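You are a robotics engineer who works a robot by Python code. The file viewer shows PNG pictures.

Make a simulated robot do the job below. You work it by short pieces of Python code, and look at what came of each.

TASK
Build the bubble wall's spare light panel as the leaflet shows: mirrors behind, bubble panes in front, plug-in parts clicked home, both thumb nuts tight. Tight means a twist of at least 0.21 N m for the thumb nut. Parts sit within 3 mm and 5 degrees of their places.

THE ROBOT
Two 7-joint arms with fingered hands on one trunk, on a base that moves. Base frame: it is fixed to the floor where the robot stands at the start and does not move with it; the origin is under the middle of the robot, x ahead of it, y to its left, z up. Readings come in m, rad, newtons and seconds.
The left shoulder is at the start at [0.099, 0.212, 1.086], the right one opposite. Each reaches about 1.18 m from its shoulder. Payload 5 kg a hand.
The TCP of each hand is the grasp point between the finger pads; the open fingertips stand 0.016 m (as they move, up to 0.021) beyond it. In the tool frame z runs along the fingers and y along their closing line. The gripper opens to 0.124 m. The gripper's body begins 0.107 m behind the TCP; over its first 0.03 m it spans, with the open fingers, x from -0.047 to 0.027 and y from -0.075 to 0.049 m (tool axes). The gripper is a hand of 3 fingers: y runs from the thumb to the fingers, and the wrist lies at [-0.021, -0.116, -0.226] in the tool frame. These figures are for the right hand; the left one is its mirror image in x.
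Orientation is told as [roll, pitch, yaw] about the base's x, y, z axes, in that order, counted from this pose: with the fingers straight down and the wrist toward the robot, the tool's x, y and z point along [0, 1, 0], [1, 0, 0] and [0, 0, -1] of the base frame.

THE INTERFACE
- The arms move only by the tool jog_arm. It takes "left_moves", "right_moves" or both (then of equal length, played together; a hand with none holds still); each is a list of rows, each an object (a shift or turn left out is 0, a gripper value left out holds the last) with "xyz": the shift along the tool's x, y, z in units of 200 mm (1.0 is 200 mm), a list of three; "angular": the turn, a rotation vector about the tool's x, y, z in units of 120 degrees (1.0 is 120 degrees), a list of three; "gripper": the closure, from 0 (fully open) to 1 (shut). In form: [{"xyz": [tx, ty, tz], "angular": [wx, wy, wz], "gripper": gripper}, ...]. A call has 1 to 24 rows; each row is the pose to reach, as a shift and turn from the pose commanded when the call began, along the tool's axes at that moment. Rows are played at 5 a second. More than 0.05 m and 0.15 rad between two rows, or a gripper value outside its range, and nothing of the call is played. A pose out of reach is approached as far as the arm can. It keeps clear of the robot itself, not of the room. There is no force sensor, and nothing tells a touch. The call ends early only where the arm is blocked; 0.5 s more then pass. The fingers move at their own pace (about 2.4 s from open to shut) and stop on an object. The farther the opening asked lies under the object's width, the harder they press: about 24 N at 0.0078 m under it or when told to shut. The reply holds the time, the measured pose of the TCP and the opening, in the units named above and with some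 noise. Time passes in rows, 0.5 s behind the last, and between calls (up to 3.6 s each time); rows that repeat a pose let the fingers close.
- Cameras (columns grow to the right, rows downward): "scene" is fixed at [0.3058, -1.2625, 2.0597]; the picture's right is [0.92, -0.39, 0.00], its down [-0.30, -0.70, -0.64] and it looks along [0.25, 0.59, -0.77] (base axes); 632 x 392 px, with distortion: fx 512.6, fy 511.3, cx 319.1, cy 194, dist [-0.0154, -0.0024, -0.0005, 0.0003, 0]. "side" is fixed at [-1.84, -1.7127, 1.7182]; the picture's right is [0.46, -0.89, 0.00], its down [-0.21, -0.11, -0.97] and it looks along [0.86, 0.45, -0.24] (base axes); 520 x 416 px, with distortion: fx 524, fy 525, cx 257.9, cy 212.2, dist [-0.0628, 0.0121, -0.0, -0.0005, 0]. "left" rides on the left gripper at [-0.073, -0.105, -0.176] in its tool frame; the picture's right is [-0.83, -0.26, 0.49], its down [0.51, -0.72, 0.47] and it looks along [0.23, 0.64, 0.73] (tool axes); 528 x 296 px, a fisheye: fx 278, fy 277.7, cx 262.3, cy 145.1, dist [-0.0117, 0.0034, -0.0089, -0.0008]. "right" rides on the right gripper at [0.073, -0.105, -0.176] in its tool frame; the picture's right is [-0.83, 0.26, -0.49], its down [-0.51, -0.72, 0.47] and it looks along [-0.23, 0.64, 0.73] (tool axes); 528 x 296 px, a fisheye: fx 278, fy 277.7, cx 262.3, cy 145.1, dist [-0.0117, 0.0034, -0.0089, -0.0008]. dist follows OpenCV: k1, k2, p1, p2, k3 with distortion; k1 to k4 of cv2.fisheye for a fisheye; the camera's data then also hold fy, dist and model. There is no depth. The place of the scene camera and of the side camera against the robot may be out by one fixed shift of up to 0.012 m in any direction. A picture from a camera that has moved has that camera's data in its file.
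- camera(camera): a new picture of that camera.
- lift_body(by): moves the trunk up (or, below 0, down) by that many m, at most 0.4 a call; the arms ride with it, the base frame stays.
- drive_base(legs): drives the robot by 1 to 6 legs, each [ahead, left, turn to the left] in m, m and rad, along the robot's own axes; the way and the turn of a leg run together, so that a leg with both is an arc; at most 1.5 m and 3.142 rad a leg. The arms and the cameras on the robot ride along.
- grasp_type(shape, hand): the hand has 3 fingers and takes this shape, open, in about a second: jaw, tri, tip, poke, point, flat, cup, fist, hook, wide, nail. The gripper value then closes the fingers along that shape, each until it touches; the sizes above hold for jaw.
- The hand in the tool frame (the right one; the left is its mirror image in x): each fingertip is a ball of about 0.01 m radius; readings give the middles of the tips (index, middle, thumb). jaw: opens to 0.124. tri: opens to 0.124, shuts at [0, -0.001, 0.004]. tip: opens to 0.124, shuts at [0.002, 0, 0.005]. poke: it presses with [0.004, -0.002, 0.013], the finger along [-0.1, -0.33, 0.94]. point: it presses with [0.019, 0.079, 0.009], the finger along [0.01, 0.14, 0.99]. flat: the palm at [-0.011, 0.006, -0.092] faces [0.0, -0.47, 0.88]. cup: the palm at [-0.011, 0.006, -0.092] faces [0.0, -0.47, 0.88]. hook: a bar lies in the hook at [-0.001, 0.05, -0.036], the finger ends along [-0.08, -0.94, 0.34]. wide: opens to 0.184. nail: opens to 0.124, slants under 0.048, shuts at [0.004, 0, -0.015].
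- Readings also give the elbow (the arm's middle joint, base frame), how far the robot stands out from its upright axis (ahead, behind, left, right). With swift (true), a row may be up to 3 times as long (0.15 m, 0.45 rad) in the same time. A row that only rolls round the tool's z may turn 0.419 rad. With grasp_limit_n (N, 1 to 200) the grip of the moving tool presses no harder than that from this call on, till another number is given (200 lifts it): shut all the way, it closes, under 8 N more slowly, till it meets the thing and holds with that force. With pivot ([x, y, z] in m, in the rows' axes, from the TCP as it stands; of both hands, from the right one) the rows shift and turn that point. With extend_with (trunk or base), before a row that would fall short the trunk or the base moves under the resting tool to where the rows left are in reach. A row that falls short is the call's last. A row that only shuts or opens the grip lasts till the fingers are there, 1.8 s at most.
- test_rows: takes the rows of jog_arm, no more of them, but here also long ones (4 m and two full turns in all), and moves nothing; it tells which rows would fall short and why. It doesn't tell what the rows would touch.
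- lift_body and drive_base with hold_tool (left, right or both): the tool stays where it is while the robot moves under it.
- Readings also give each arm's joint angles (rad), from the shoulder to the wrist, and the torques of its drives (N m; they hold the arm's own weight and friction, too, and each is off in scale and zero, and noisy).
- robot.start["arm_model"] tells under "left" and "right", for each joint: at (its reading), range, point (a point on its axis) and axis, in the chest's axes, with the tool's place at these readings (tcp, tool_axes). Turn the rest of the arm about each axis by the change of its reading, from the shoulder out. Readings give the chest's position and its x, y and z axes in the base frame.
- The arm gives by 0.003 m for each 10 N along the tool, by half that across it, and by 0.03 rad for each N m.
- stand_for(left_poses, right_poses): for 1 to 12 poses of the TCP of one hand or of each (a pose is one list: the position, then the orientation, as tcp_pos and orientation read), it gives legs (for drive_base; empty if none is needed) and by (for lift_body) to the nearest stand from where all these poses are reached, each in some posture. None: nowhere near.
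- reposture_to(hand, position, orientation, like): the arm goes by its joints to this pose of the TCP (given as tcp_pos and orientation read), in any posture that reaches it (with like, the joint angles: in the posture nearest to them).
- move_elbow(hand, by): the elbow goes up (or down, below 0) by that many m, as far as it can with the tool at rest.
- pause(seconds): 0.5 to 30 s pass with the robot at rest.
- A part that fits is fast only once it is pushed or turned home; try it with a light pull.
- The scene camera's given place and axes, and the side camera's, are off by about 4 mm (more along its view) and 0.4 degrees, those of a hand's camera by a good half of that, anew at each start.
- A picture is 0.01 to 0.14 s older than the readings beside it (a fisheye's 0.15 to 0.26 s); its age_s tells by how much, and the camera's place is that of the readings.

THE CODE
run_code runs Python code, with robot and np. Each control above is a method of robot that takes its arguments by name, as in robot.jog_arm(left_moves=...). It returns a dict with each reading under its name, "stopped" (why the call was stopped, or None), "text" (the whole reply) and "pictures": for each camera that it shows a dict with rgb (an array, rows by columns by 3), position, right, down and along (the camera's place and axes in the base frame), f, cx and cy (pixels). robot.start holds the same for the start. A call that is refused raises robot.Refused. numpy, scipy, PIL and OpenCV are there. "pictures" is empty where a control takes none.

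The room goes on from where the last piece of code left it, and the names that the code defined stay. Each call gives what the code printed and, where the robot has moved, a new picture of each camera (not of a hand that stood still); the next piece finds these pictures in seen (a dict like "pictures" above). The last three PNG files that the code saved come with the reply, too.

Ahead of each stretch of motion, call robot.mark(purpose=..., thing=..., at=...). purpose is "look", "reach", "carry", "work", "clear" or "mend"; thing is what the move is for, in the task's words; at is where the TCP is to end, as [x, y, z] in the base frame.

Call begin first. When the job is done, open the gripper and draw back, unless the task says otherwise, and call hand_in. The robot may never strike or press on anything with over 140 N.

Request:
begin()

```text
The code runs in /workdir/runs/start0.
time: 0.0
left_tcp_pos: [0.8318, -0.0984, 1.1343]
left_orientation: [-0.001, 0.0, -0.001]
left_opening: 0.1237
left_shape: jaw
left_fingertips: [[-0.0092, 0.0711, 0.0039], [0.0164, 0.0714, 0.0057], [0.0002, -0.0714, 0.0025]]
left_joint angles: [2.175, 0.14, -0.906, 1.463, 0.792, -1.922, 0.942]
left_joint torques: [46.94, 5.39, 6.21, -2.38, -0.33, 2.19, -0.31]
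left_elbow: [0.5745, 0.2501, 1.0958]
right_tcp_pos: [0.493, -0.7123, 1.1085]
right_orientation: [-0.001, 0.001, 0.001]
right_opening: 0.1233
right_shape: jaw
right_fingertips: [[0.0095, 0.0709, 0.0041], [-0.0159, 0.0716, 0.0052], [-0.0002, -0.0727, 0.0012]]
right_joint angles: [0.525, 1.3, 1.016, 1.761, 1.419, -1.847, -0.04]
right_joint torques: [10.94, 27.73, 10.54, 4.92, 0.18, 1.43, -0.13]
right_elbow: [0.1076, -0.6789, 0.9862]
trunk travel left (down, up): [-0.275, 0.288]
robot x, y, heading: [-0.0012, 0.0012, -0.0]
stands out: [0.926, 0.297, 0.34, 0.804]
chest position: [0.0826, -0.0, 1.0979]
chest axes: [[0.8074, 0.0, -0.59], [0.0, 1.0, 0.0], [0.59, 0.0, 0.8074]]
at 0 s; pictures: scene, right, left, side
```

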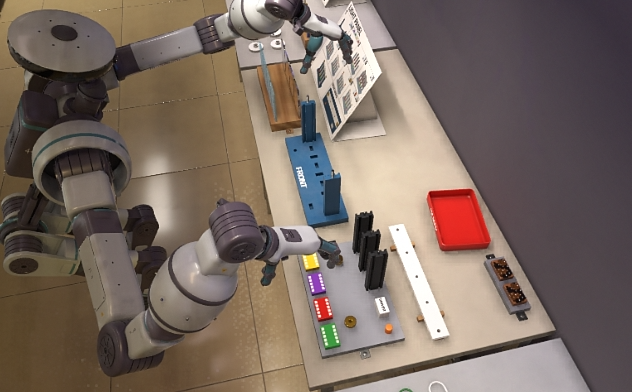

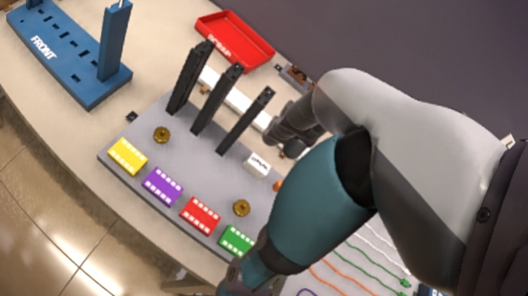

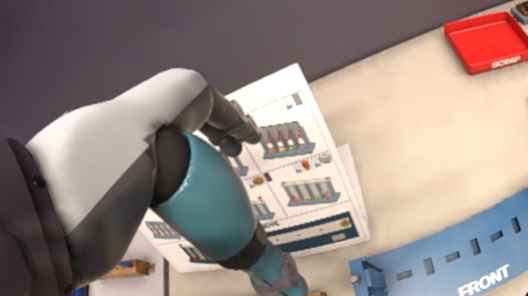

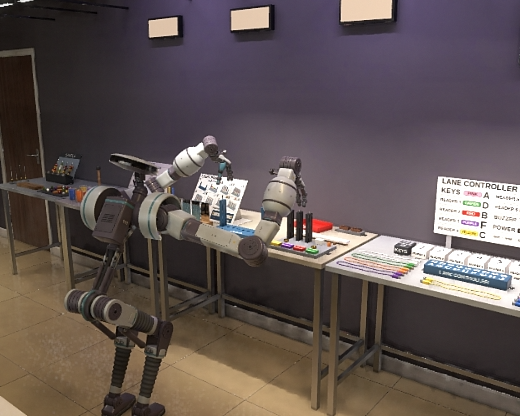

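```python
from PIL import Image
import cv2, json
print(robot.start.keys())
P=robot.start['pictures']
for k,v in P.items():
    print(k,{a:(b if a!='rgb' else b.shape) for a,b in v.items()})
print(robot.start['arm_model'])
def up(img,box=None,s=3,name='a.png'):
    im=Image.fromarray(img)
    if box: im=im.crop(box)
    im=im.resize((int(im.width*s),int(im.height*s)),Image.LANCZOS); im.save(name)
up(P['scene']['rgb'],(230,0,420,230),5,'a.png')
up(P['scene']['rgb'],(280,180,560,380),5,'b.png')
up(P['left']['rgb'],(130,50,400,296),5,'c.png')
```

```text
dict_keys(['stopped', 'text', 'time', 'left_tcp_pos', 'left_orientation', 'left_opening', 'left_shape', 'left_fingertips', 'left_joint angles', 'left_joint torques', 'left_elbow', 'right_tcp_pos', 'right_orientation', 'right_opening', 'right_shape', 'right_fingertips', 'right_joint angles', 'right_joint torques', 'right_elbow', 'trunk travel left (down, up)', 'robot x, y, heading', 'stands out', 'chest position', 'chest axes', 'pictures', 'arm_model'])
scene {'position': array([ 0.3058, -1.2625,  2.0597]), 'right': array([ 0.9204, -0.391 ,  0.    ]), 'down': array([-0.2994, -0.7049, -0.643 ]), 'along': array([ 0.2514,  0.5919, -0.7658]), 'f': 512.6, 'cx': 319.1, 'cy': 194.0, 'fy': 511.3, 'dist': array([-0.0154, -0.0024, -0.0005,  0.0003,  0.    ]), 'model': 'radial', 'age_s': 0.042, 'rgb': (392, 632, 3)}
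right {'position': array([ 0.3891, -0.6399,  1.285 ]), 'right': array([ 0.2623, -0.8296,  0.4929]), 'down': array([-0.7215, -0.5079, -0.4708]), 'along': array([ 0.6409, -0.2321, -0.7318]), 'f': 278.0, 'cx': 262.3, 'cy': 145.1, 'fy': 277.7, 'dist': array([-0.0117,  0.0034, -0.0089, -0.0008]), 'model': 'fisheye', 'age_s': 0.243, 'rgb': (296, 528, 3)}
left {'position': array([ 0.7273, -0.1695,  1.3105]), 'right': array([-0.261 , -0.8306, -0.4918]), 'down': array([-0.7218,  0.5062, -0.4719]), 'along': array([ 0.6409,  0.2319, -0.7317]), 'f': 278.0, 'cx': 262.3, 'cy': 145.1, 'fy': 277.7, 'dist': array([-0.0117,  0.0034, -0.0089, -0.0008]), 'model': 'fisheye', 'age_s': 0.194, 'rgb': (296, 528, 3)}
side {'position': array([-1.84  , -1.7127,  1.7182]), 'right': array([ 0.4647, -0.8855,  0.    ]), 'down': array([-0.2146, -0.1126, -0.9702]), 'along': array([ 0.8591,  0.4508, -0.2423]), 'f': 524.0, 'cx': 257.9, 'cy': 212.2, 'fy': 525.0, 'dist': array([-0.0628,  0.0121, -0.    , -0.0005,  0.    ]), 'model': 'radial', 'age_s': 0.053, 'rgb': (416, 520, 3)}
{'left': {'at': [2.17416, 0.14032, -0.90635, 1.46241, 0.79325, -1.92196, 0.94283], 'range': [[-1.15192, 2.96706], [-0.40143, 2.56563], [-2.56563, 2.56563], [0.03491, 2.51327], [-2.86234, 2.86234], [-2.00713, 2.00713], [-3.00197, 3.00197]], 'point': [[0.02, 0.1279, 0.0], [0.02, 0.2117, 0.0], [0.137, 0.2318, 0.0806], [0.4007, 0.2507, 0.2893], [0.4069, 0.1513, 0.3958], [0.356, -0.0768, 0.5843], [0.4087, -0.0768, 0.5683]], 'axis': [[0.0, -1.0, 0.0], [-0.5674, 0.0, 0.8234], [-0.8153, -0.1399, -0.5618], [0.5177, -0.6105, -0.5993], [0.1694, 0.7598, -0.6277], [-0.2344, -0.5876, -0.7745], [-0.9571, -0.0001, 0.2897]], 'slides': [False, False, False, False, False, False, False], 'tcp': [0.5826, -0.0982, 0.4705], 'tool_axes': [[-0.0001, 1.0, 0.0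], [0.8074, 0.0001, 0.59], [0.59, 0.0, -0.8074]]}, 'right': {'at': [0.52569, 1.30097, 1.01613, 1.76191, 1.4186, -1.84638, -0.04102], 'range': [[-1.15192, 2.96706], [-0.40143, 2.56563], [-2.56563, 2.56563], [0.03491, 2.51327], [-2.86234, 2.86234], [-2.00713, 2.00713], [-3.00197, 3.00197]], 'point': [[0.02, -0.128, 0.0], [0.02, -0.2117, 0.0], [0.0392, -0.3501, -0.0331], [0.0856, -0.681, -0.0754], [0.0932, -0.7221, 0.0643], [0.0986, -0.7339, 0.3643], [0.1513, -0.7339, 0.3483]], 'axis': [[0.0, -1.0, 0.0], [-0.865, 0.0, -0.5018], [0.1338, -0.9638, -0.2306], [-0.99, -0.1404, 0.0124], [0.0181, -0.0395, 0.9991], [-0.0119, -0.9992, -0.0393], [0.9571, 0.0, -0.2897]], 'slides': [False, False, False, False, False, False, False], 'tcp': [0.3252, -0.7126, 0.2505], 'tool_axes': [[0.0001, 1.0, 0.0002], [0.8074, -0.0001, 0.59], [0.59, 0.0001, -0.8074]]}}
at 0 s; pictures: a.png, b.png, c.png
```

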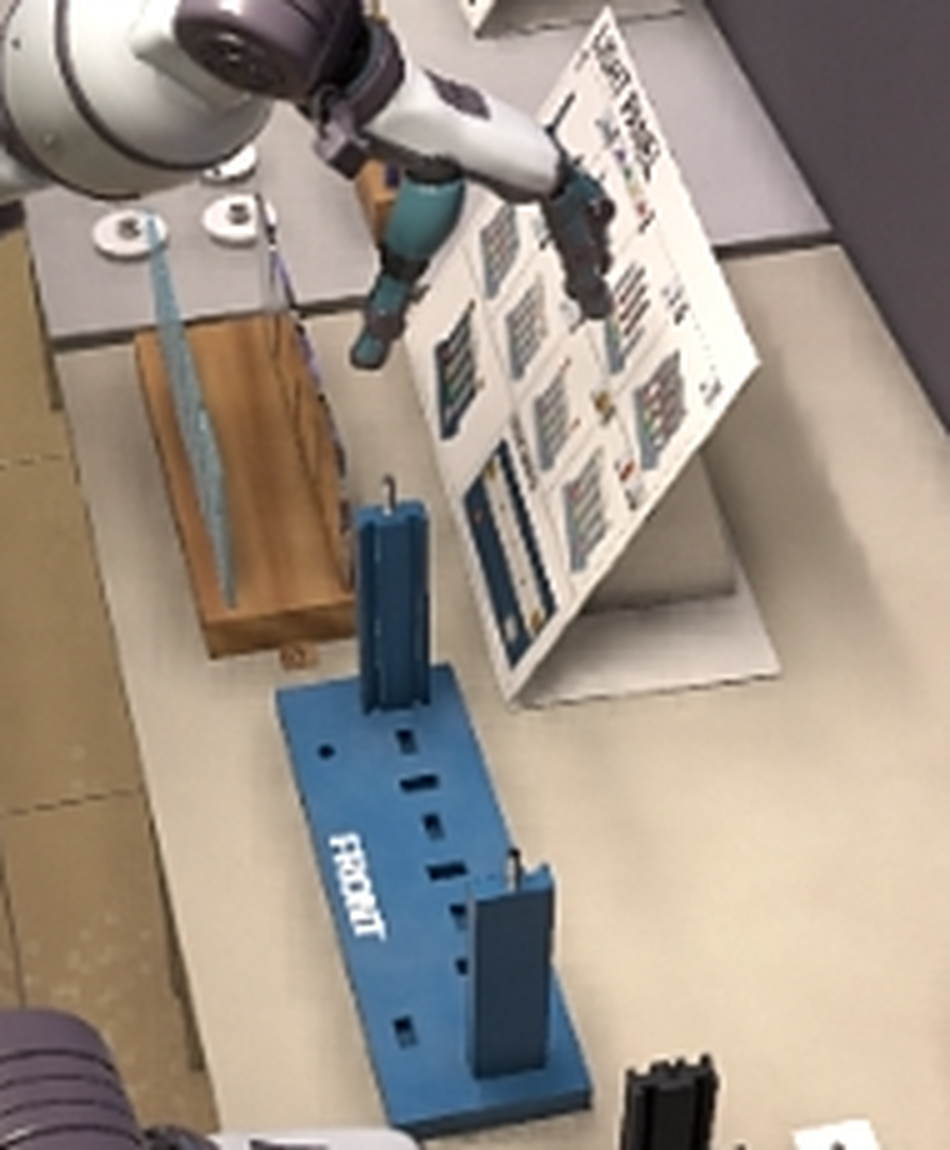

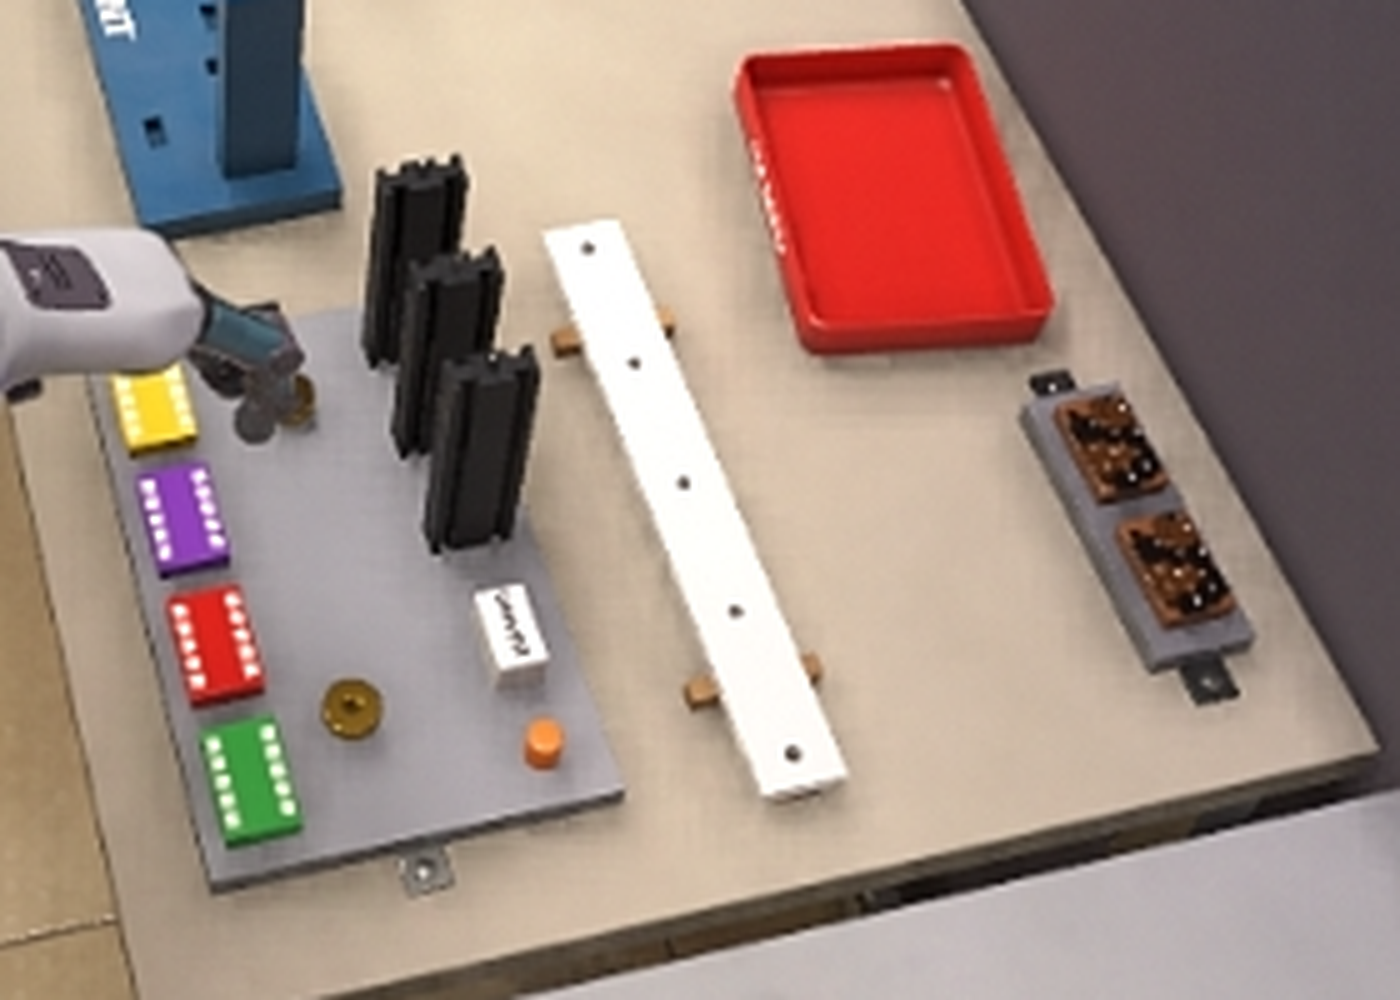

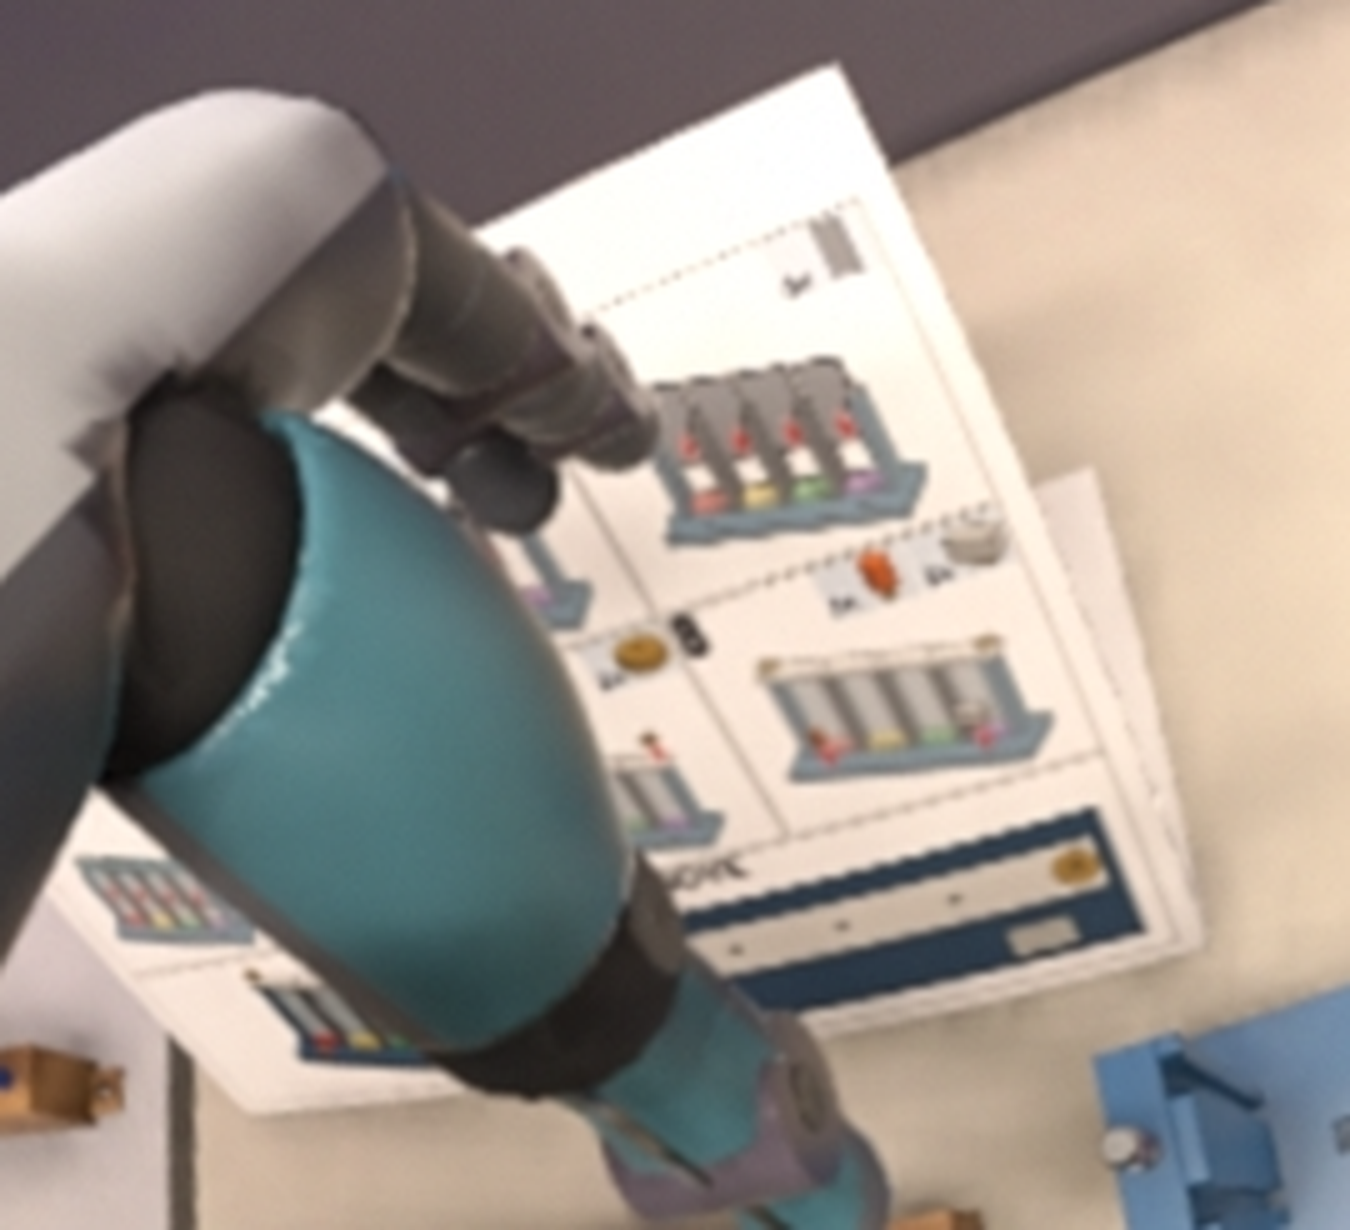

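```python
from scipy.spatial.transform import Rotation as Rot
from scipy.optimize import least_squares
np.set_printoptions(precision=4,suppress=True,linewidth=160)
def camR(c): return np.array([c['right'],c['down'],c['along']]).T
def K_(c): return np.array([[c['f'],0,c['cx']],[0,c['fy'],c['cy']],[0,0,1.]])
def ray(c,uv):
    p=np.array(uv,float).reshape(-1,1,2)
    if c['model']=='fisheye': n=cv2.fisheye.undistortPoints(p,K_(c),np.array(c['dist'],float))
    else: n=cv2.undistortPoints(p,K_(c),np.array(c['dist'],float))
    n=n.reshape(-1,2); d=np.c_[n,np.ones(len(n))]@camR(c).T
    d/=np.linalg.norm(d,axis=1)[:,None]
    return d[0] if np.ndim(uv)==1 else d
def proj(c,X):
    X=np.array(X,float); Y=(X.reshape(-1,3)-c['position'])@camR(c)
    if c['model']=='fisheye':
        r=np.hypot(Y[:,0],Y[:,1]); th=np.arctan2(r,Y[:,2]); k=c['dist']
        td=th*(1+k[0]*th**2+k[1]*th**4+k[2]*th**6+k[3]*th**8); s=td/np.maximum(r,1e-12)
        u=np.c_[c['f']*Y[:,0]*s+c['cx'],c['fy']*Y[:,1]*s+c['cy']]
    else:
        x=Y[:,0]/Y[:,2];y=Y[:,1]/Y[:,2];r2=x*x+y*y;k1,k2,p1,p2,k3=c['dist']
        d=1+k1*r2+k2*r2**2+k3*r2**3
        u=np.c_[c['f']*(x*d+2*p1*x*y+p2*(r2+2*x*x))+c['cx'],c['fy']*(y*d+p1*(r2+2*y*y)+2*p2*x*y)+c['cy']]
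    return u[0] if X.ndim==1 else u
def onz(c,uv,z):
    d=ray(c,uv); p=np.array(c['position']); t=(z-p[2])/d[...,2]
    return p+d*np.array(t)[...,None]
def tri(*obs):
    A=np.zeros((3,3));b=np.zeros(3)
    for c,uv in obs:
        d=ray(c,uv);M=np.eye(3)-np.outer(d,d);A+=M;b+=M@c['position']
    X=np.linalg.solve(A,b)
    return X,[np.round(proj(c,X)-uv,1) for c,uv in obs]
def zoom(c,box,s,name,grid=10,pts=None,gamma=1.0):
    img=c['rgb'] if isinstance(c,dict) else c
    x0,y0,x1,y1=box
    W,H=int((x1-x0)*s),int((y1-y0)*s)
    M=np.array([[1/s,0,x0],[0,1/s,y0]])
    o=cv2.warpAffine(np.ascontiguousarray(img),M,(W,H),flags=cv2.INTER_CUBIC|cv2.WARP_INVERSE_MAP)
    if gamma!=1: o=(255*(o/255.)**gamma).astype(np.uint8)
    o=np.ascontiguousarray(o)
    if grid:
        for x in range(int(np.ceil(x0/grid))*grid,int(x1),grid):
            X=int(round((x-x0)*s)); cv2.line(o,(X,0),(X,8),(255,255,0),1); cv2.putText(o,str(x),(X-10,20),0,0.38,(255,255,0),1,cv2.LINE_AA)
        for y in range(int(np.ceil(y0/grid))*grid,int(y1),grid):
            Y=int(round((y-y0)*s)); cv2.line(o,(0,Y),(8,Y),(255,255,0),1); cv2.putText(o,str(y),(10,Y+4),0,0.38,(255,255,0),1,cv2.LINE_AA)
    if pts is not None:
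        for p in np.array(pts).reshape(-1,2):
            cv2.drawMarker(o,(int(round((p[0]-x0)*s)),int(round((p[1]-y0)*s))),(0,255,0),cv2.MARKER_CROSS,9,1)
    if name: Image.fromarray(o).save(name)
    return o
S0=P['scene'];R0=P['right'];L0=P['left']
zoom(R0,(0,0,300,280),4.5,'a.png',20)
zoom(L0,(300,0,528,296),4,'b.png',20)
zoom(P['side'],(160,160,400,300),6,'c.png',20)
```

```text
at 0 s; pictures: a.png, b.png, c.png
```

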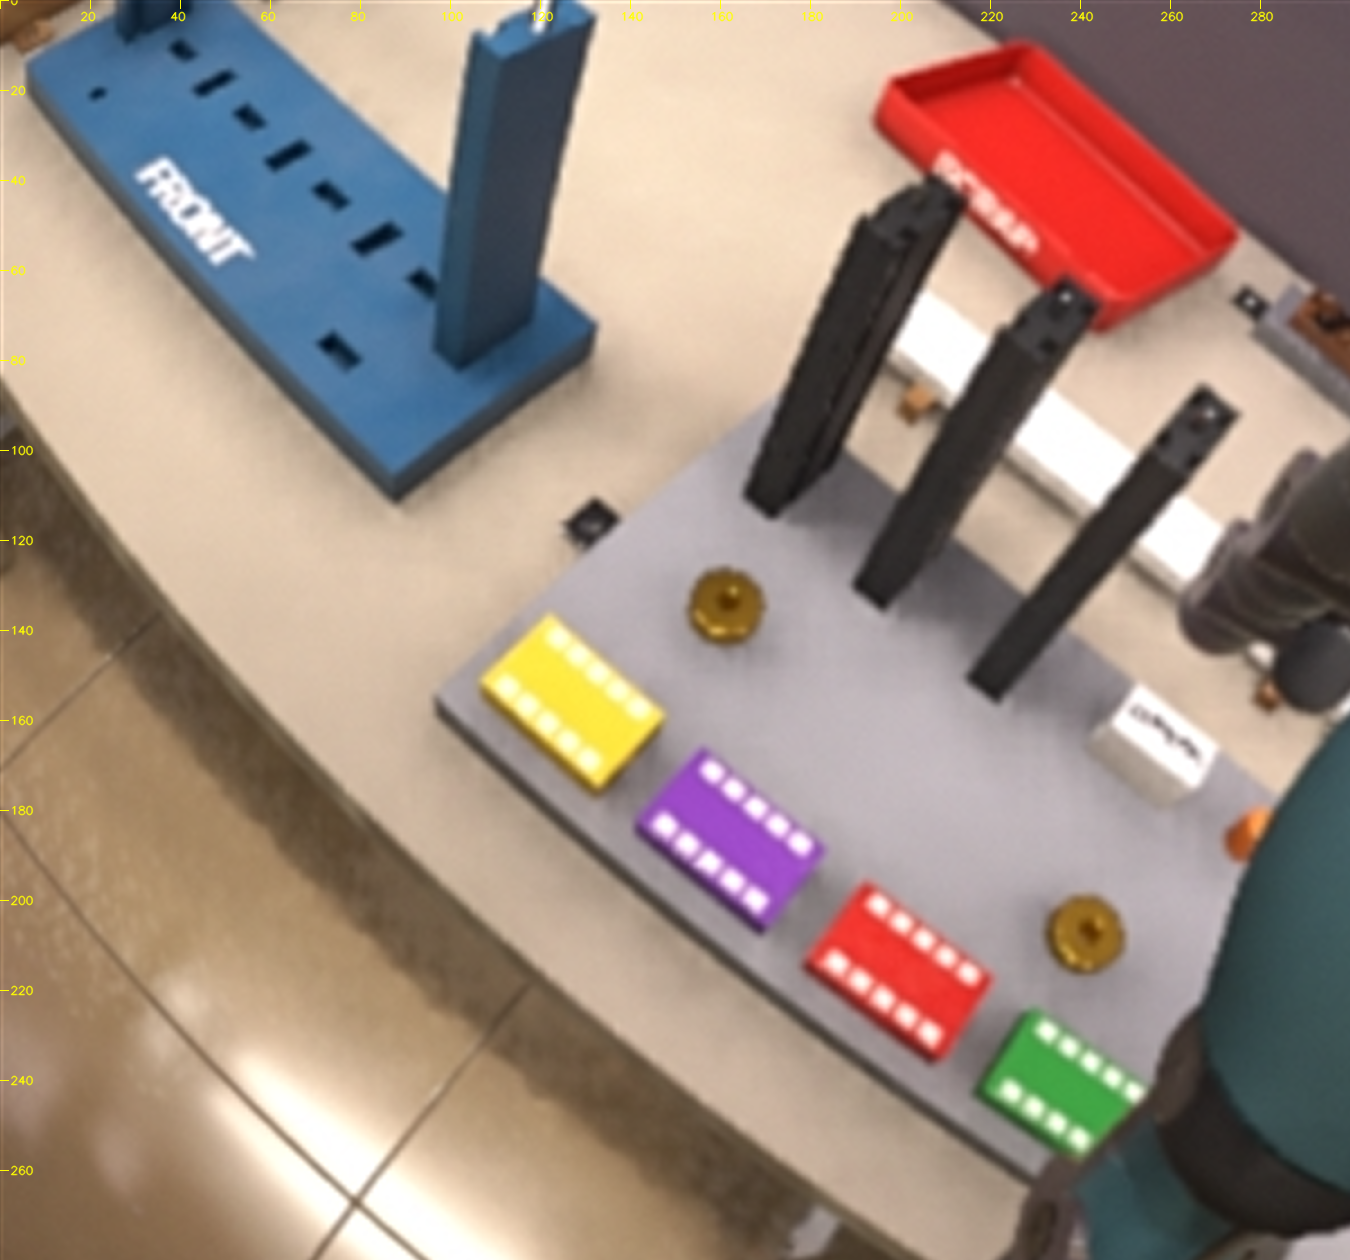

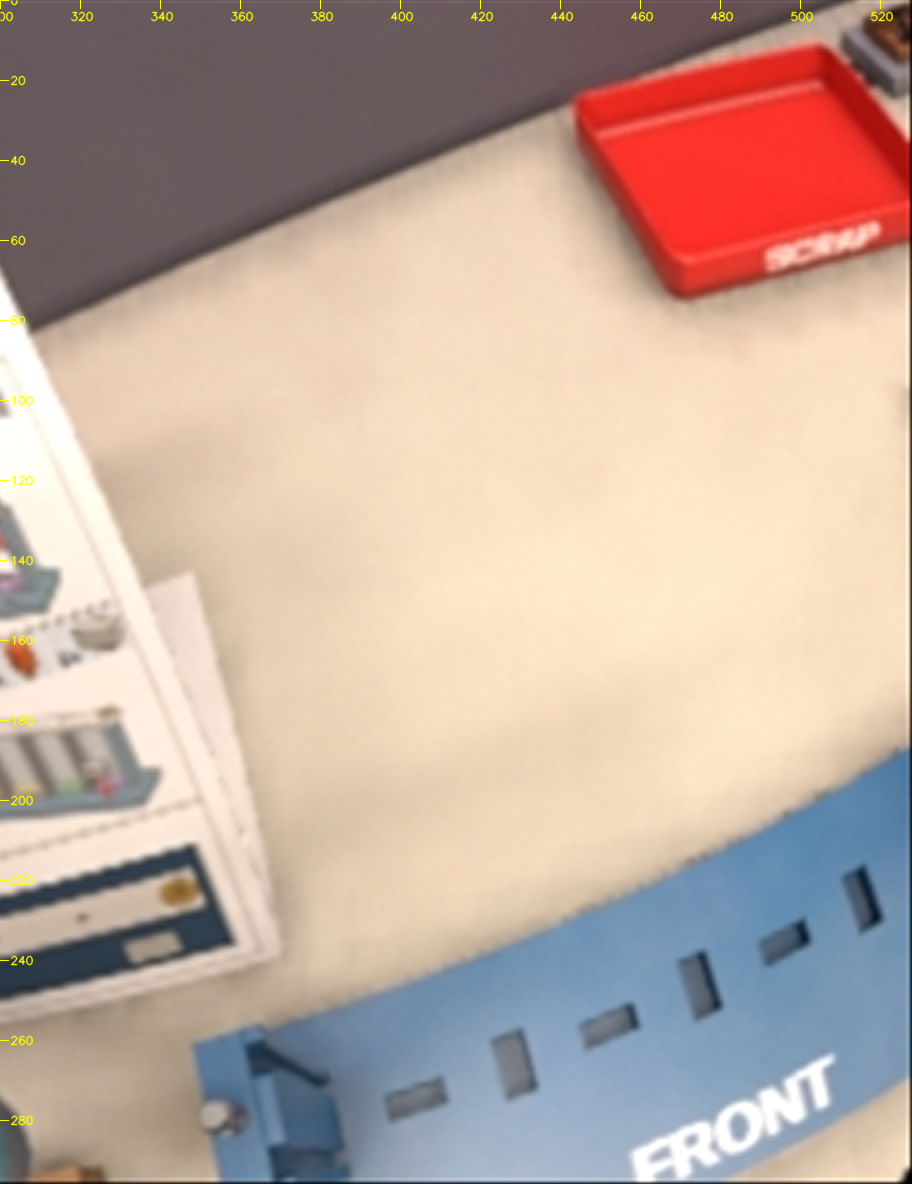

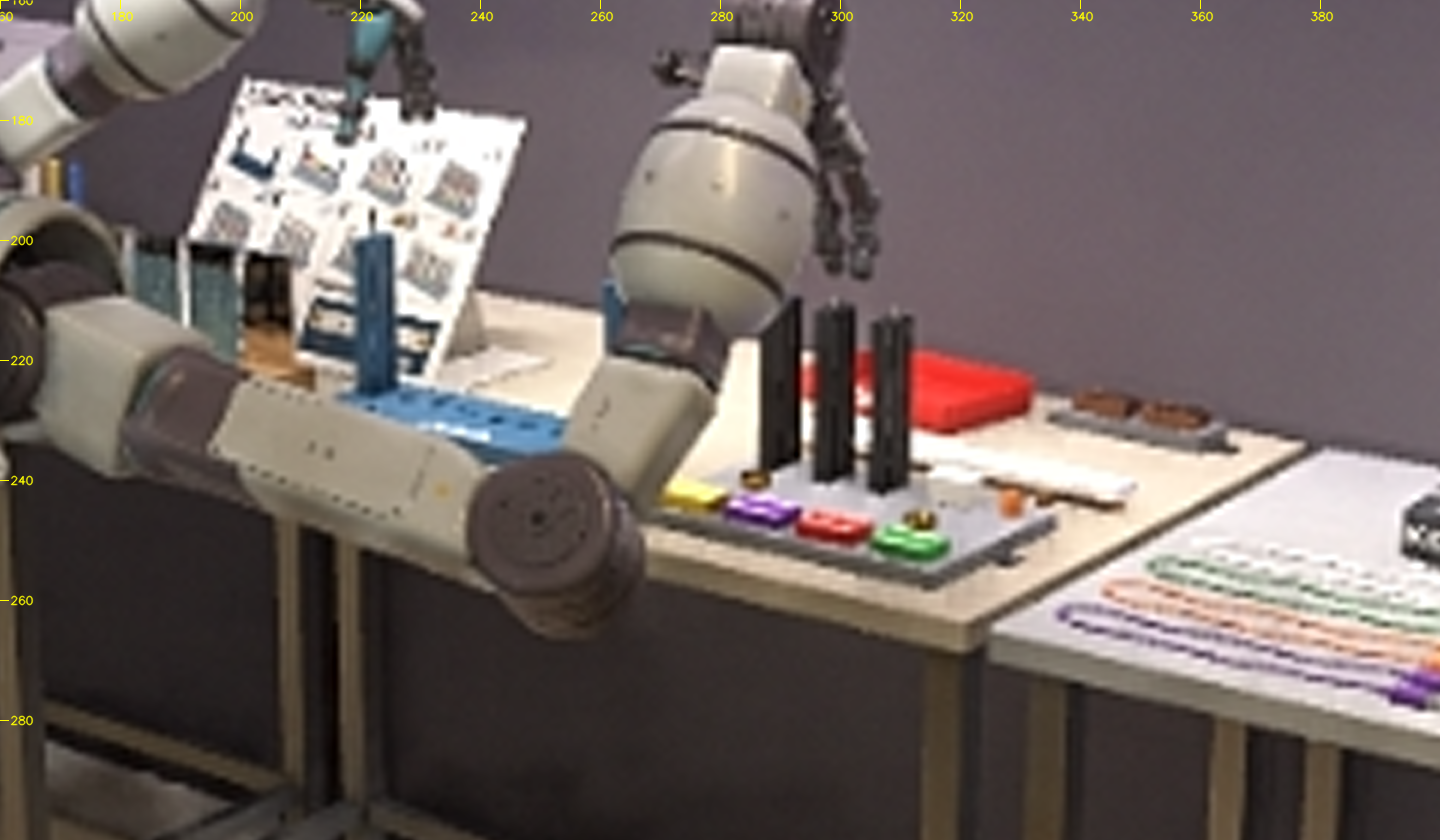

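```python
def shot(cam,n=4):
    L=[robot.camera(camera=cam)['pictures'][cam] for i in range(n)]
    c=dict(L[-1]); c['rgb']=np.mean([l['rgb'].astype(float) for l in L],0).round().astype(np.uint8)
    for k in ['position','right','down','along']: c[k]=np.mean([l[k] for l in L],0)
    U,_,Vt=np.linalg.svd(camR(c)); Rr=U@Vt; c['right'],c['down'],c['along']=Rr.T
    return c
S0=shot('scene',6);R0=shot('right',6);L0=shot('left',6);D0=shot('side',4)
zoom(S0,(270,90,370,235),8,'a.png',10)
zoom(S0,(290,200,460,370),7,'b.png',10)
zoom(S0,(240,0,400,150),8,'c.png',10)
```

```text
at 0 s; pictures: a.png, b.png, c.png
```

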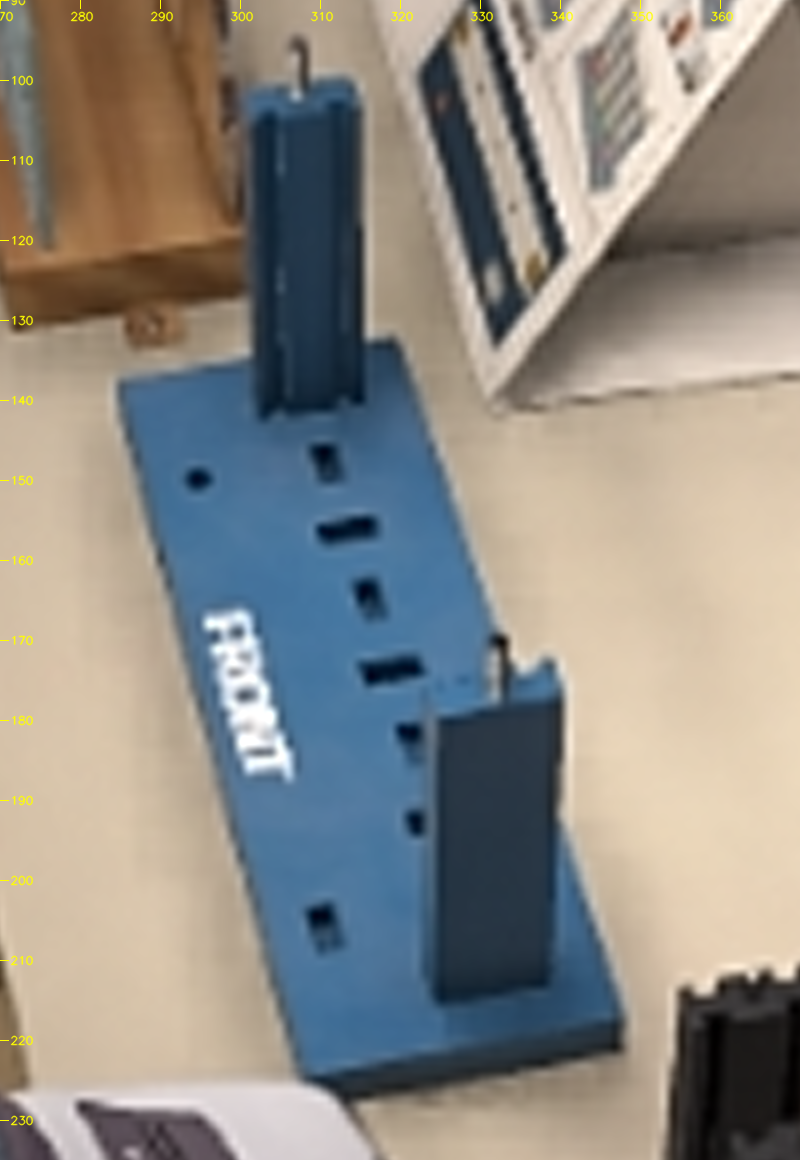

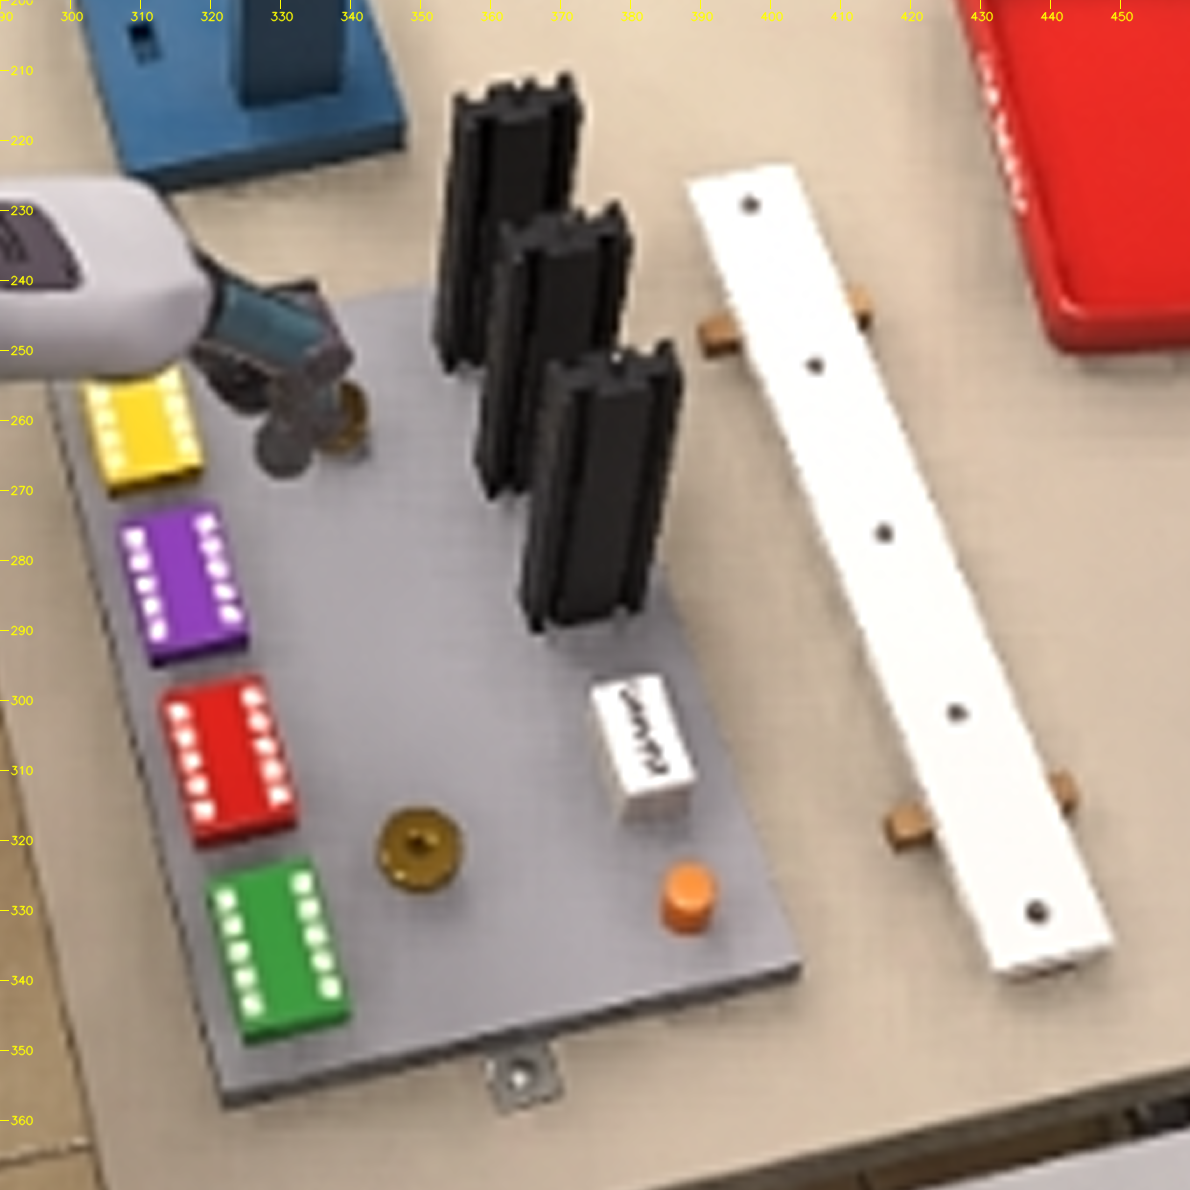

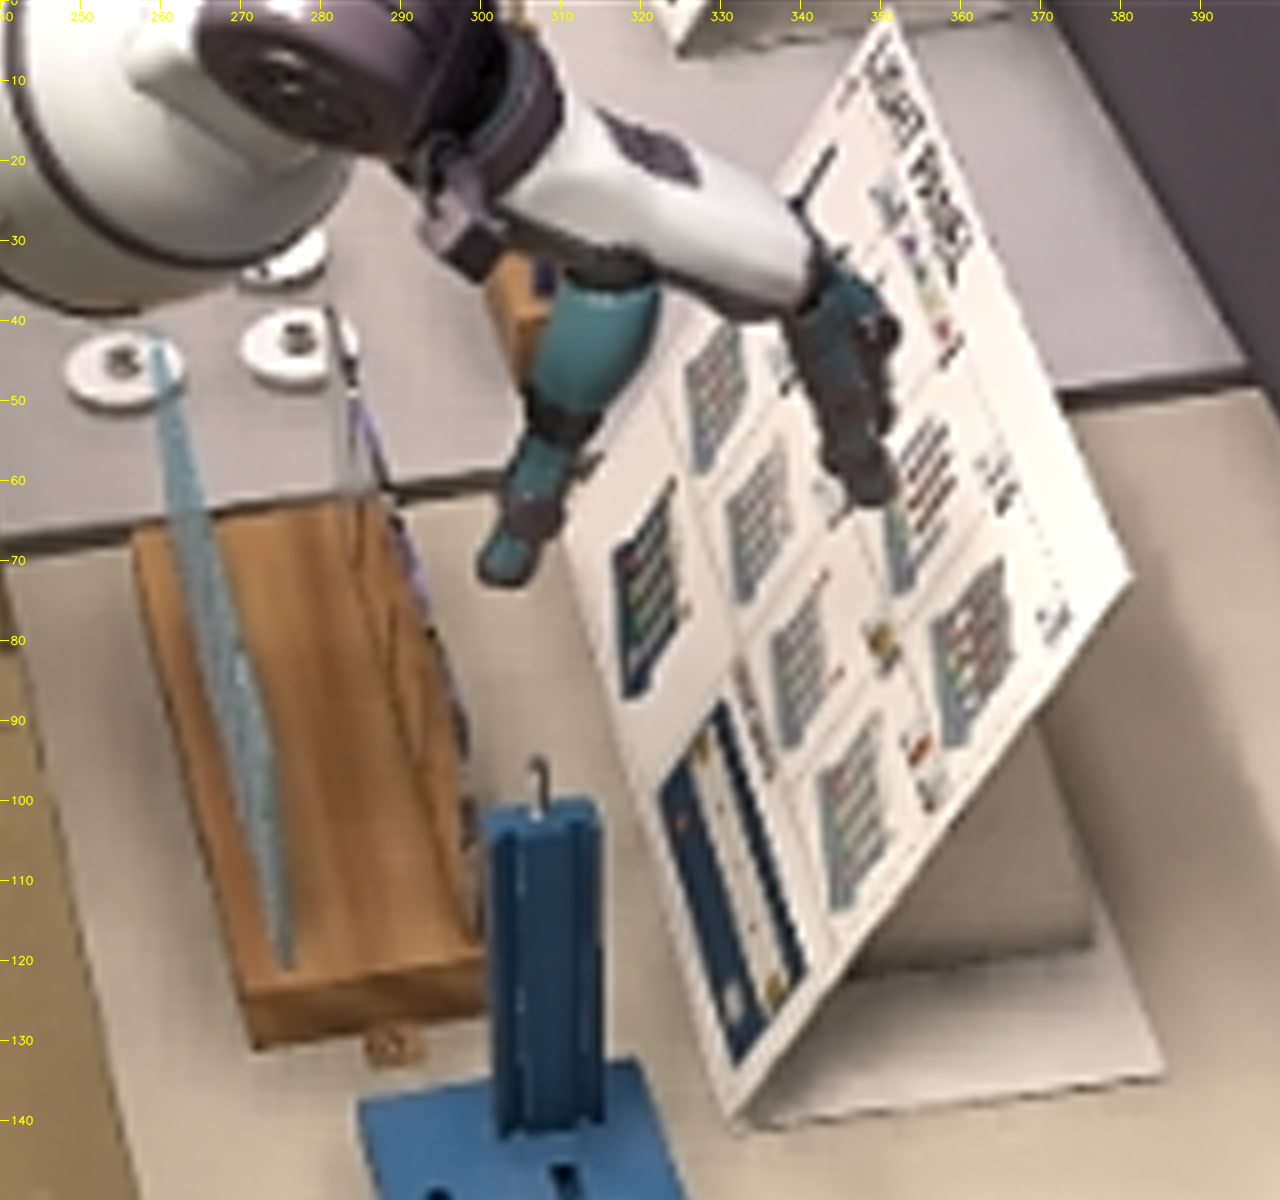

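```python
def T(n,*o):
    X,r=tri(*o); print(n,X,r); return X
T('knob hole',(S0,(294.6,149.8)),(R0,(21.7,20.8)))
T('s1',(S0,(310.8,147.8)),(R0,(40.3,11.1)),(L0,(404,274.5)))
T('p1',(S0,(313.4,156)),(R0,(47.5,18.4)),(L0,(428.5,266)))
T('s2',(S0,(316.2,164.8)),(R0,(55.3,26)),(L0,(452.3,256.4)))
T('p2',(S0,(319,173.6)),(R0,(64,34.5)),(L0,(474.8,246.3)))
T('ctrl hole',(S0,(310.5,206)),(R0,(75.3,78.2)))
T('base corner',(S0,(347.7,217)),(R0,(132.4,72)))
T('base corner bot',(S0,(347.7,221.3)),(R0,(131.5,78)))
T('nut2',(S0,(349.8,320.5)),(R0,(242,206.7)))
T('red',(S0,(322.6,307.5)),(R0,(200,215.5)))
T('purple',(S0,(316.2,282.5)),(R0,(162.5,186)))
T('ctrl',(S0,(381.6,304.5)),(R0,(258.7,163.3)))
T('post3 pin',(S0,(378,251)),(R0,(268.7,92)))
T('leaf TR',(S0,(381.7,72)),(L0,(297.3,62.6)),(D0,(247.7,179.7)))
T('leaf BR',(S0,(332,141)),(L0,(366,239)))
T('leaf TL',(S0,(351.2,0.5)),(D0,(201,172.5)))
T('stud L',(S0,(307.3,95.3)),(L0,(354.5,279)),(D0,(222,195)))
T('rack corner',(S0,(270.3,123.5)),(R0,(0,5)))
for uv in [(270.3,123.5),(256.5,66.8),(287,62),(276,121),(300,119)]: print(uv,onz(S0,uv,0.80),onz(S0,uv,0.85))
```

```text
knob hole [ 0.6994 -0.141   0.8654] [array([1.2, 1.4]), array([-1.7, -1.2])]
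s1 [ 0.748  -0.1648  0.876 ] [array([1.5, 1.8]), array([-0.2, -2.1]), array([-0.5,  3.3])]
p1 [ 0.741  -0.2031  0.8762] [array([1.4, 1.9]), array([-0.4, -2.4]), array([-0.4,  3.1])]
s2 [ 0.7341 -0.2415  0.8763] [array([1.3, 1.7]), array([-0.4, -2.4]), array([-0.2,  2.9])]
p2 [ 0.7273 -0.2796  0.8761] [array([1.3, 1.8]), array([-0.6, -2.5]), array([-0. ,  2.6])]
ctrl hole [ 0.6475 -0.3938  0.8857] [array([0. , 1.7]), array([-0.9, -2.6])]
base corner [ 0.7309 -0.4714  0.8841] [array([-0.1,  1.6]), array([-0.5, -2.3])]
base corner bot [ 0.731  -0.4728  0.8664] [array([-0.2,  1.3]), array([-0.4, -1.9])]
nut2 [ 0.5966 -0.7671  0.8934] [array([-0.6,  0.7]), array([ 0.2, -1.3])]
red [ 0.5484 -0.7088  0.8942] [array([-0.8,  0.7]), array([ 0.3, -1.7])]
purple [ 0.5609 -0.6376  0.8952] [array([-0.8,  0.9]), array([ 0.3, -2. ])]
ctrl [ 0.6843 -0.7648  0.9049] [array([-0.7,  1.1]), array([ 0.1, -1.8])]
post3 pin [ 0.6962 -0.6972  1.0429] [array([-0.4,  1.4]), array([-0.2, -2.4])]
leaf TR [ 0.9653 -0.1755  1.126 ] [array([-1.4,  0.2]), array([-3.5,  0.3]), array([0.9, 0.1])]
leaf BR [ 0.8336 -0.1365  0.8579] [array([ 0.7, -0.2]), array([0.3, 1.4])]
leaf TL [1.0666 0.243  1.1211] [array([-0.4, -0.7]), array([0.3, 0.3])]
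stud L [ 0.753  -0.1209  1.0647] [array([0.3, 0.2]), array([-6. ,  8.5]), array([1.4, 0. ])]
rack corner [ 0.664  -0.0588  0.9096] [array([5.9, 4.9]), array([-7.2, -3.2])]
(270.3, 123.5) [0.6872 0.0887 0.8   ] [0.6721 0.035  0.85  ]
(256.5, 66.8) [0.7496 0.4328 0.8   ] [0.732  0.3655 0.85  ]
(287, 62) [0.8752 0.4148 0.8   ] [0.8526 0.3482 0.85  ]
(276, 121) [0.7109 0.0933 0.8   ] [0.6948 0.0395 0.85  ]
(300, 119) [0.7955 0.0691 0.8   ] [0.776  0.0163 0.85  ]
at 0 s; pictures: none, as the robot has not moved
```

```python
RZ0=np.array([[0,1,0],[1,0,0],[0,0,-1.]]).T
def Rof(o): return Rot.from_euler('xyz',o).as_matrix()@RZ0
def Oof(R): return Rot.from_matrix(R@RZ0.T).as_euler('xyz')
def rd(n=1):
    return robot.camera(camera='side')
rs=[robot.camera(camera='side') for i in range(8)]
CMD={}
for h in ['left','right']:
    p=np.array([r[h+'_tcp_pos'] for r in rs]);o=np.array([r[h+'_orientation'] for r in rs])
    print(h,p.mean(0),p.std(0),o.mean(0),o.std(0))
    CMD[h]=[p.mean(0),Rof(o.mean(0))]
print(rs[-1]['text'])
MOUNT={}
for h,c in [('left',L0),('right',R0)]:
    p,R=CMD[h]; MOUNT[h]=(R.T@(c['position']-p),R.T@camR(c)); print(MOUNT[h])
def vcam(h,p,R):
    c=dict(L0 if h=='left' else R0); t,Rc=MOUNT[h]; c['position']=p+R@t; c['right'],c['down'],c['along']=(R@Rc).T; return c
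maskL=np.zeros((296,528),np.uint8)
cv2.fillPoly(maskL,[np.array([(0,135),(25,142),(70,115),(170,66),(200,68),(238,98),(266,133),(245,160),(262,220),(300,255),(312,296),(0,296)])],1)
dL=cv2.distanceTransform(np.pad(1-maskL,1),cv2.DIST_L2,3)[1:-1,1:-1]
TR=np.array([0.965,-0.1755,1.126]);TL=np.array([1.0666,0.243,1.121]);BR=np.array([0.8336,-0.1365,0.865]);BL=BR+TL-TR
g=np.array([BR+(BL-BR)*a+(TR-BR)*b for a in np.linspace(0.02,.98,7) for b in np.linspace(0.03,.97,5)])
rng=np.random.default_rng(0);res=[]
for i in range(60000):
    p=rng.uniform([0.6,-0.1,1.12],[0.9,0.45,1.35]);o=rng.uniform([-0.6,-1.1,-1.0],[0.6,0.2,1.0])
    c=vcam('left',p,Rof(o));u=proj(c,g)
    if u.min()<1 or u[:,0].max()>526 or u[:,1].max()>294: continue
    if dL[u[:,1].astype(int),u[:,0].astype(int)].min()<1: continue
    res.append((cv2.contourArea(cv2.convexHull(u.astype(np.float32))),p,o))
res.sort(key=lambda r:-r[0])
for r in res[:15]: print(r)
```

```text
Traceback (most recent call last):
  File "code5", line 10, in <module>
    p=np.array([r[h+'_tcp_pos'] for r in rs]);o=np.array([r[h+'_orientation'] for r in rs])
                ~^^^^^^^^^^^^^^
KeyError: 'left_tcp_pos'
at 0 s; pictures: none, as the robot has not moved
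```

```python
print(rs[-1].keys(), rs[-1]['text'])
CMD={}
for h in ['left','right']:
    CMD[h]=[np.array(robot.start[h+'_tcp_pos']),Rof([0,0,0])]
for h in ['left','right']:
    L=[robot.camera(camera=h)['pictures'][h] for i in range(5)]
    print(np.array([np.r_[l['position'],l['along']] for l in L]))
MOUNT={}
for h,c in [('left',L0),('right',R0)]:
    p,R=CMD[h]; MOUNT[h]=(R.T@(c['position']-p),R.T@camR(c)); print(MOUNT[h])
def vcam(h,p,R):
    c=dict(L0 if h=='left' else R0); t,Rc=MOUNT[h]; c['position']=p+R@t; c['right'],c['down'],c['along']=(R@Rc).T; return c
maskL=np.zeros((296,528),np.uint8)
cv2.fillPoly(maskL,[np.array([(0,135),(25,142),(70,115),(170,66),(200,68),(238,98),(266,133),(245,160),(262,220),(300,255),(312,296),(0,296)])],1)
dL=cv2.distanceTransform(np.pad(1-maskL,1),cv2.DIST_L2,3)[1:-1,1:-1]
TR=np.array([0.965,-0.1755,1.126]);TL=np.array([1.0666,0.243,1.121]);BR=np.array([0.8336,-0.1365,0.865]);BL=BR+TL-TR
g=np.array([BR+(BL-BR)*a+(TR-BR)*b for a in np.linspace(0.02,.98,7) for b in np.linspace(0.03,.97,5)])
rng=np.random.default_rng(0);res=[]
for i in range(60000):
    p=rng.uniform([0.6,-0.1,1.12],[0.9,0.45,1.35]);o=rng.uniform([-0.6,-1.1,-1.0],[0.6,0.2,1.0])
    c=vcam('left',p,Rof(o));u=proj(c,g)
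    if u.min()<1 or u[:,0].max()>526 or u[:,1].max()>294: continue
    if dL[u[:,1].astype(int),u[:,0].astype(int)].min()<1: continue
    res.append((cv2.contourArea(cv2.convexHull(u.astype(np.float32))),p,o))
res.sort(key=lambda r:-r[0])
for r in res[:15]: print(r)
```

```text
dict_keys(['stopped', 'text', 'taken', 'pictures']) taken
[[ 0.7273 -0.1695  1.3105  0.6409  0.2319 -0.7317]
 [ 0.7273 -0.1695  1.3105  0.6409  0.2319 -0.7317]
 [ 0.7273 -0.1695  1.3105  0.6409  0.2319 -0.7317]
 [ 0.7273 -0.1695  1.3105  0.6409  0.2319 -0.7317]
 [ 0.7273 -0.1695  1.3105  0.6409  0.2319 -0.7317]]
[[ 0.3891 -0.6399  1.285   0.6409 -0.2321 -0.7318]
 [ 0.3891 -0.6399  1.285   0.6409 -0.2321 -0.7318]
 [ 0.3891 -0.6399  1.285   0.6409 -0.2321 -0.7318]
 [ 0.3891 -0.6399  1.285   0.6409 -0.2321 -0.7318]
 [ 0.3891 -0.6399  1.285   0.6409 -0.2321 -0.7318]]
(array([-0.0711, -0.1045, -0.1762]), array([[-0.8306,  0.5062,  0.2319],
       [-0.261 , -0.7218,  0.6409],
       [ 0.4918,  0.4719,  0.7317]]))
(array([ 0.0724, -0.1039, -0.1765]), array([[-0.8296, -0.5078, -0.2321],
       [ 0.2623, -0.7214,  0.6409],
       [-0.4929,  0.4708,  0.7317]]))
(43242.608348045964, array([0.7978, 0.0174, 1.1338]), array([ 0.1979, -0.3276,  0.678 ]))
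(42520.685867858585, array([0.8017, 0.2309, 1.1285]), array([-0.1991, -0.2159,  0.2002]))
(41882.218504459044, array([0.7491, 0.0837, 1.1308]), array([ 0.0015, -0.4135,  0.4505]))
(41338.08104520937, array([0.888 , 0.2724, 1.1332]), array([-0.2324, -0.2303, -0.1319]))
(40267.91118509043, array([0.7431, 0.1256, 1.1388]), array([-0.0483, -0.5078,  0.312 ]))
(39907.02798217395, array([0.8858, 0.2217, 1.1937]), array([ 0.013 , -0.2746, -0.2323]))
(39887.33964501365, array([0.8451, 0.007 , 1.1352]), array([0.4049, 0.0272, 0.7055]))
(39596.61146215492, array([0.7296, 0.1188, 1.1323]), array([-0.0997, -0.2742,  0.4713]))
(39522.96800943528, array([0.7809, 0.1809, 1.1562]), array([-0.1371, -0.158 ,  0.2762]))
(39259.173777397315, array([0.7772, 0.0429, 1.1589]), array([ 0.0195, -0.3718,  0.601 ]))
(39081.8133090185, array([ 0.8344, -0.0309,  1.1543]), array([ 0.4549, -0.5889,  0.2443]))
(38437.50910996221, array([0.7894, 0.0161, 1.1448]), array([-0.0061, -0.0434,  0.8466]))
(38224.06163816003, array([0.7461, 0.065 , 1.1406]), array([-0.2801, -0.361 ,  0.692 ]))
(37836.062354700756, array([0.7552, 0.2113, 1.1439]), array([-0.1344, -0.4036,  0.1694]))
(37639.591237423534, array([ 0.7726, -0.0149,  1.1238]), array([ 0.0749, -0.6306,  0.5987]))
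at 0 s; pictures: none, as the robot has not moved
```

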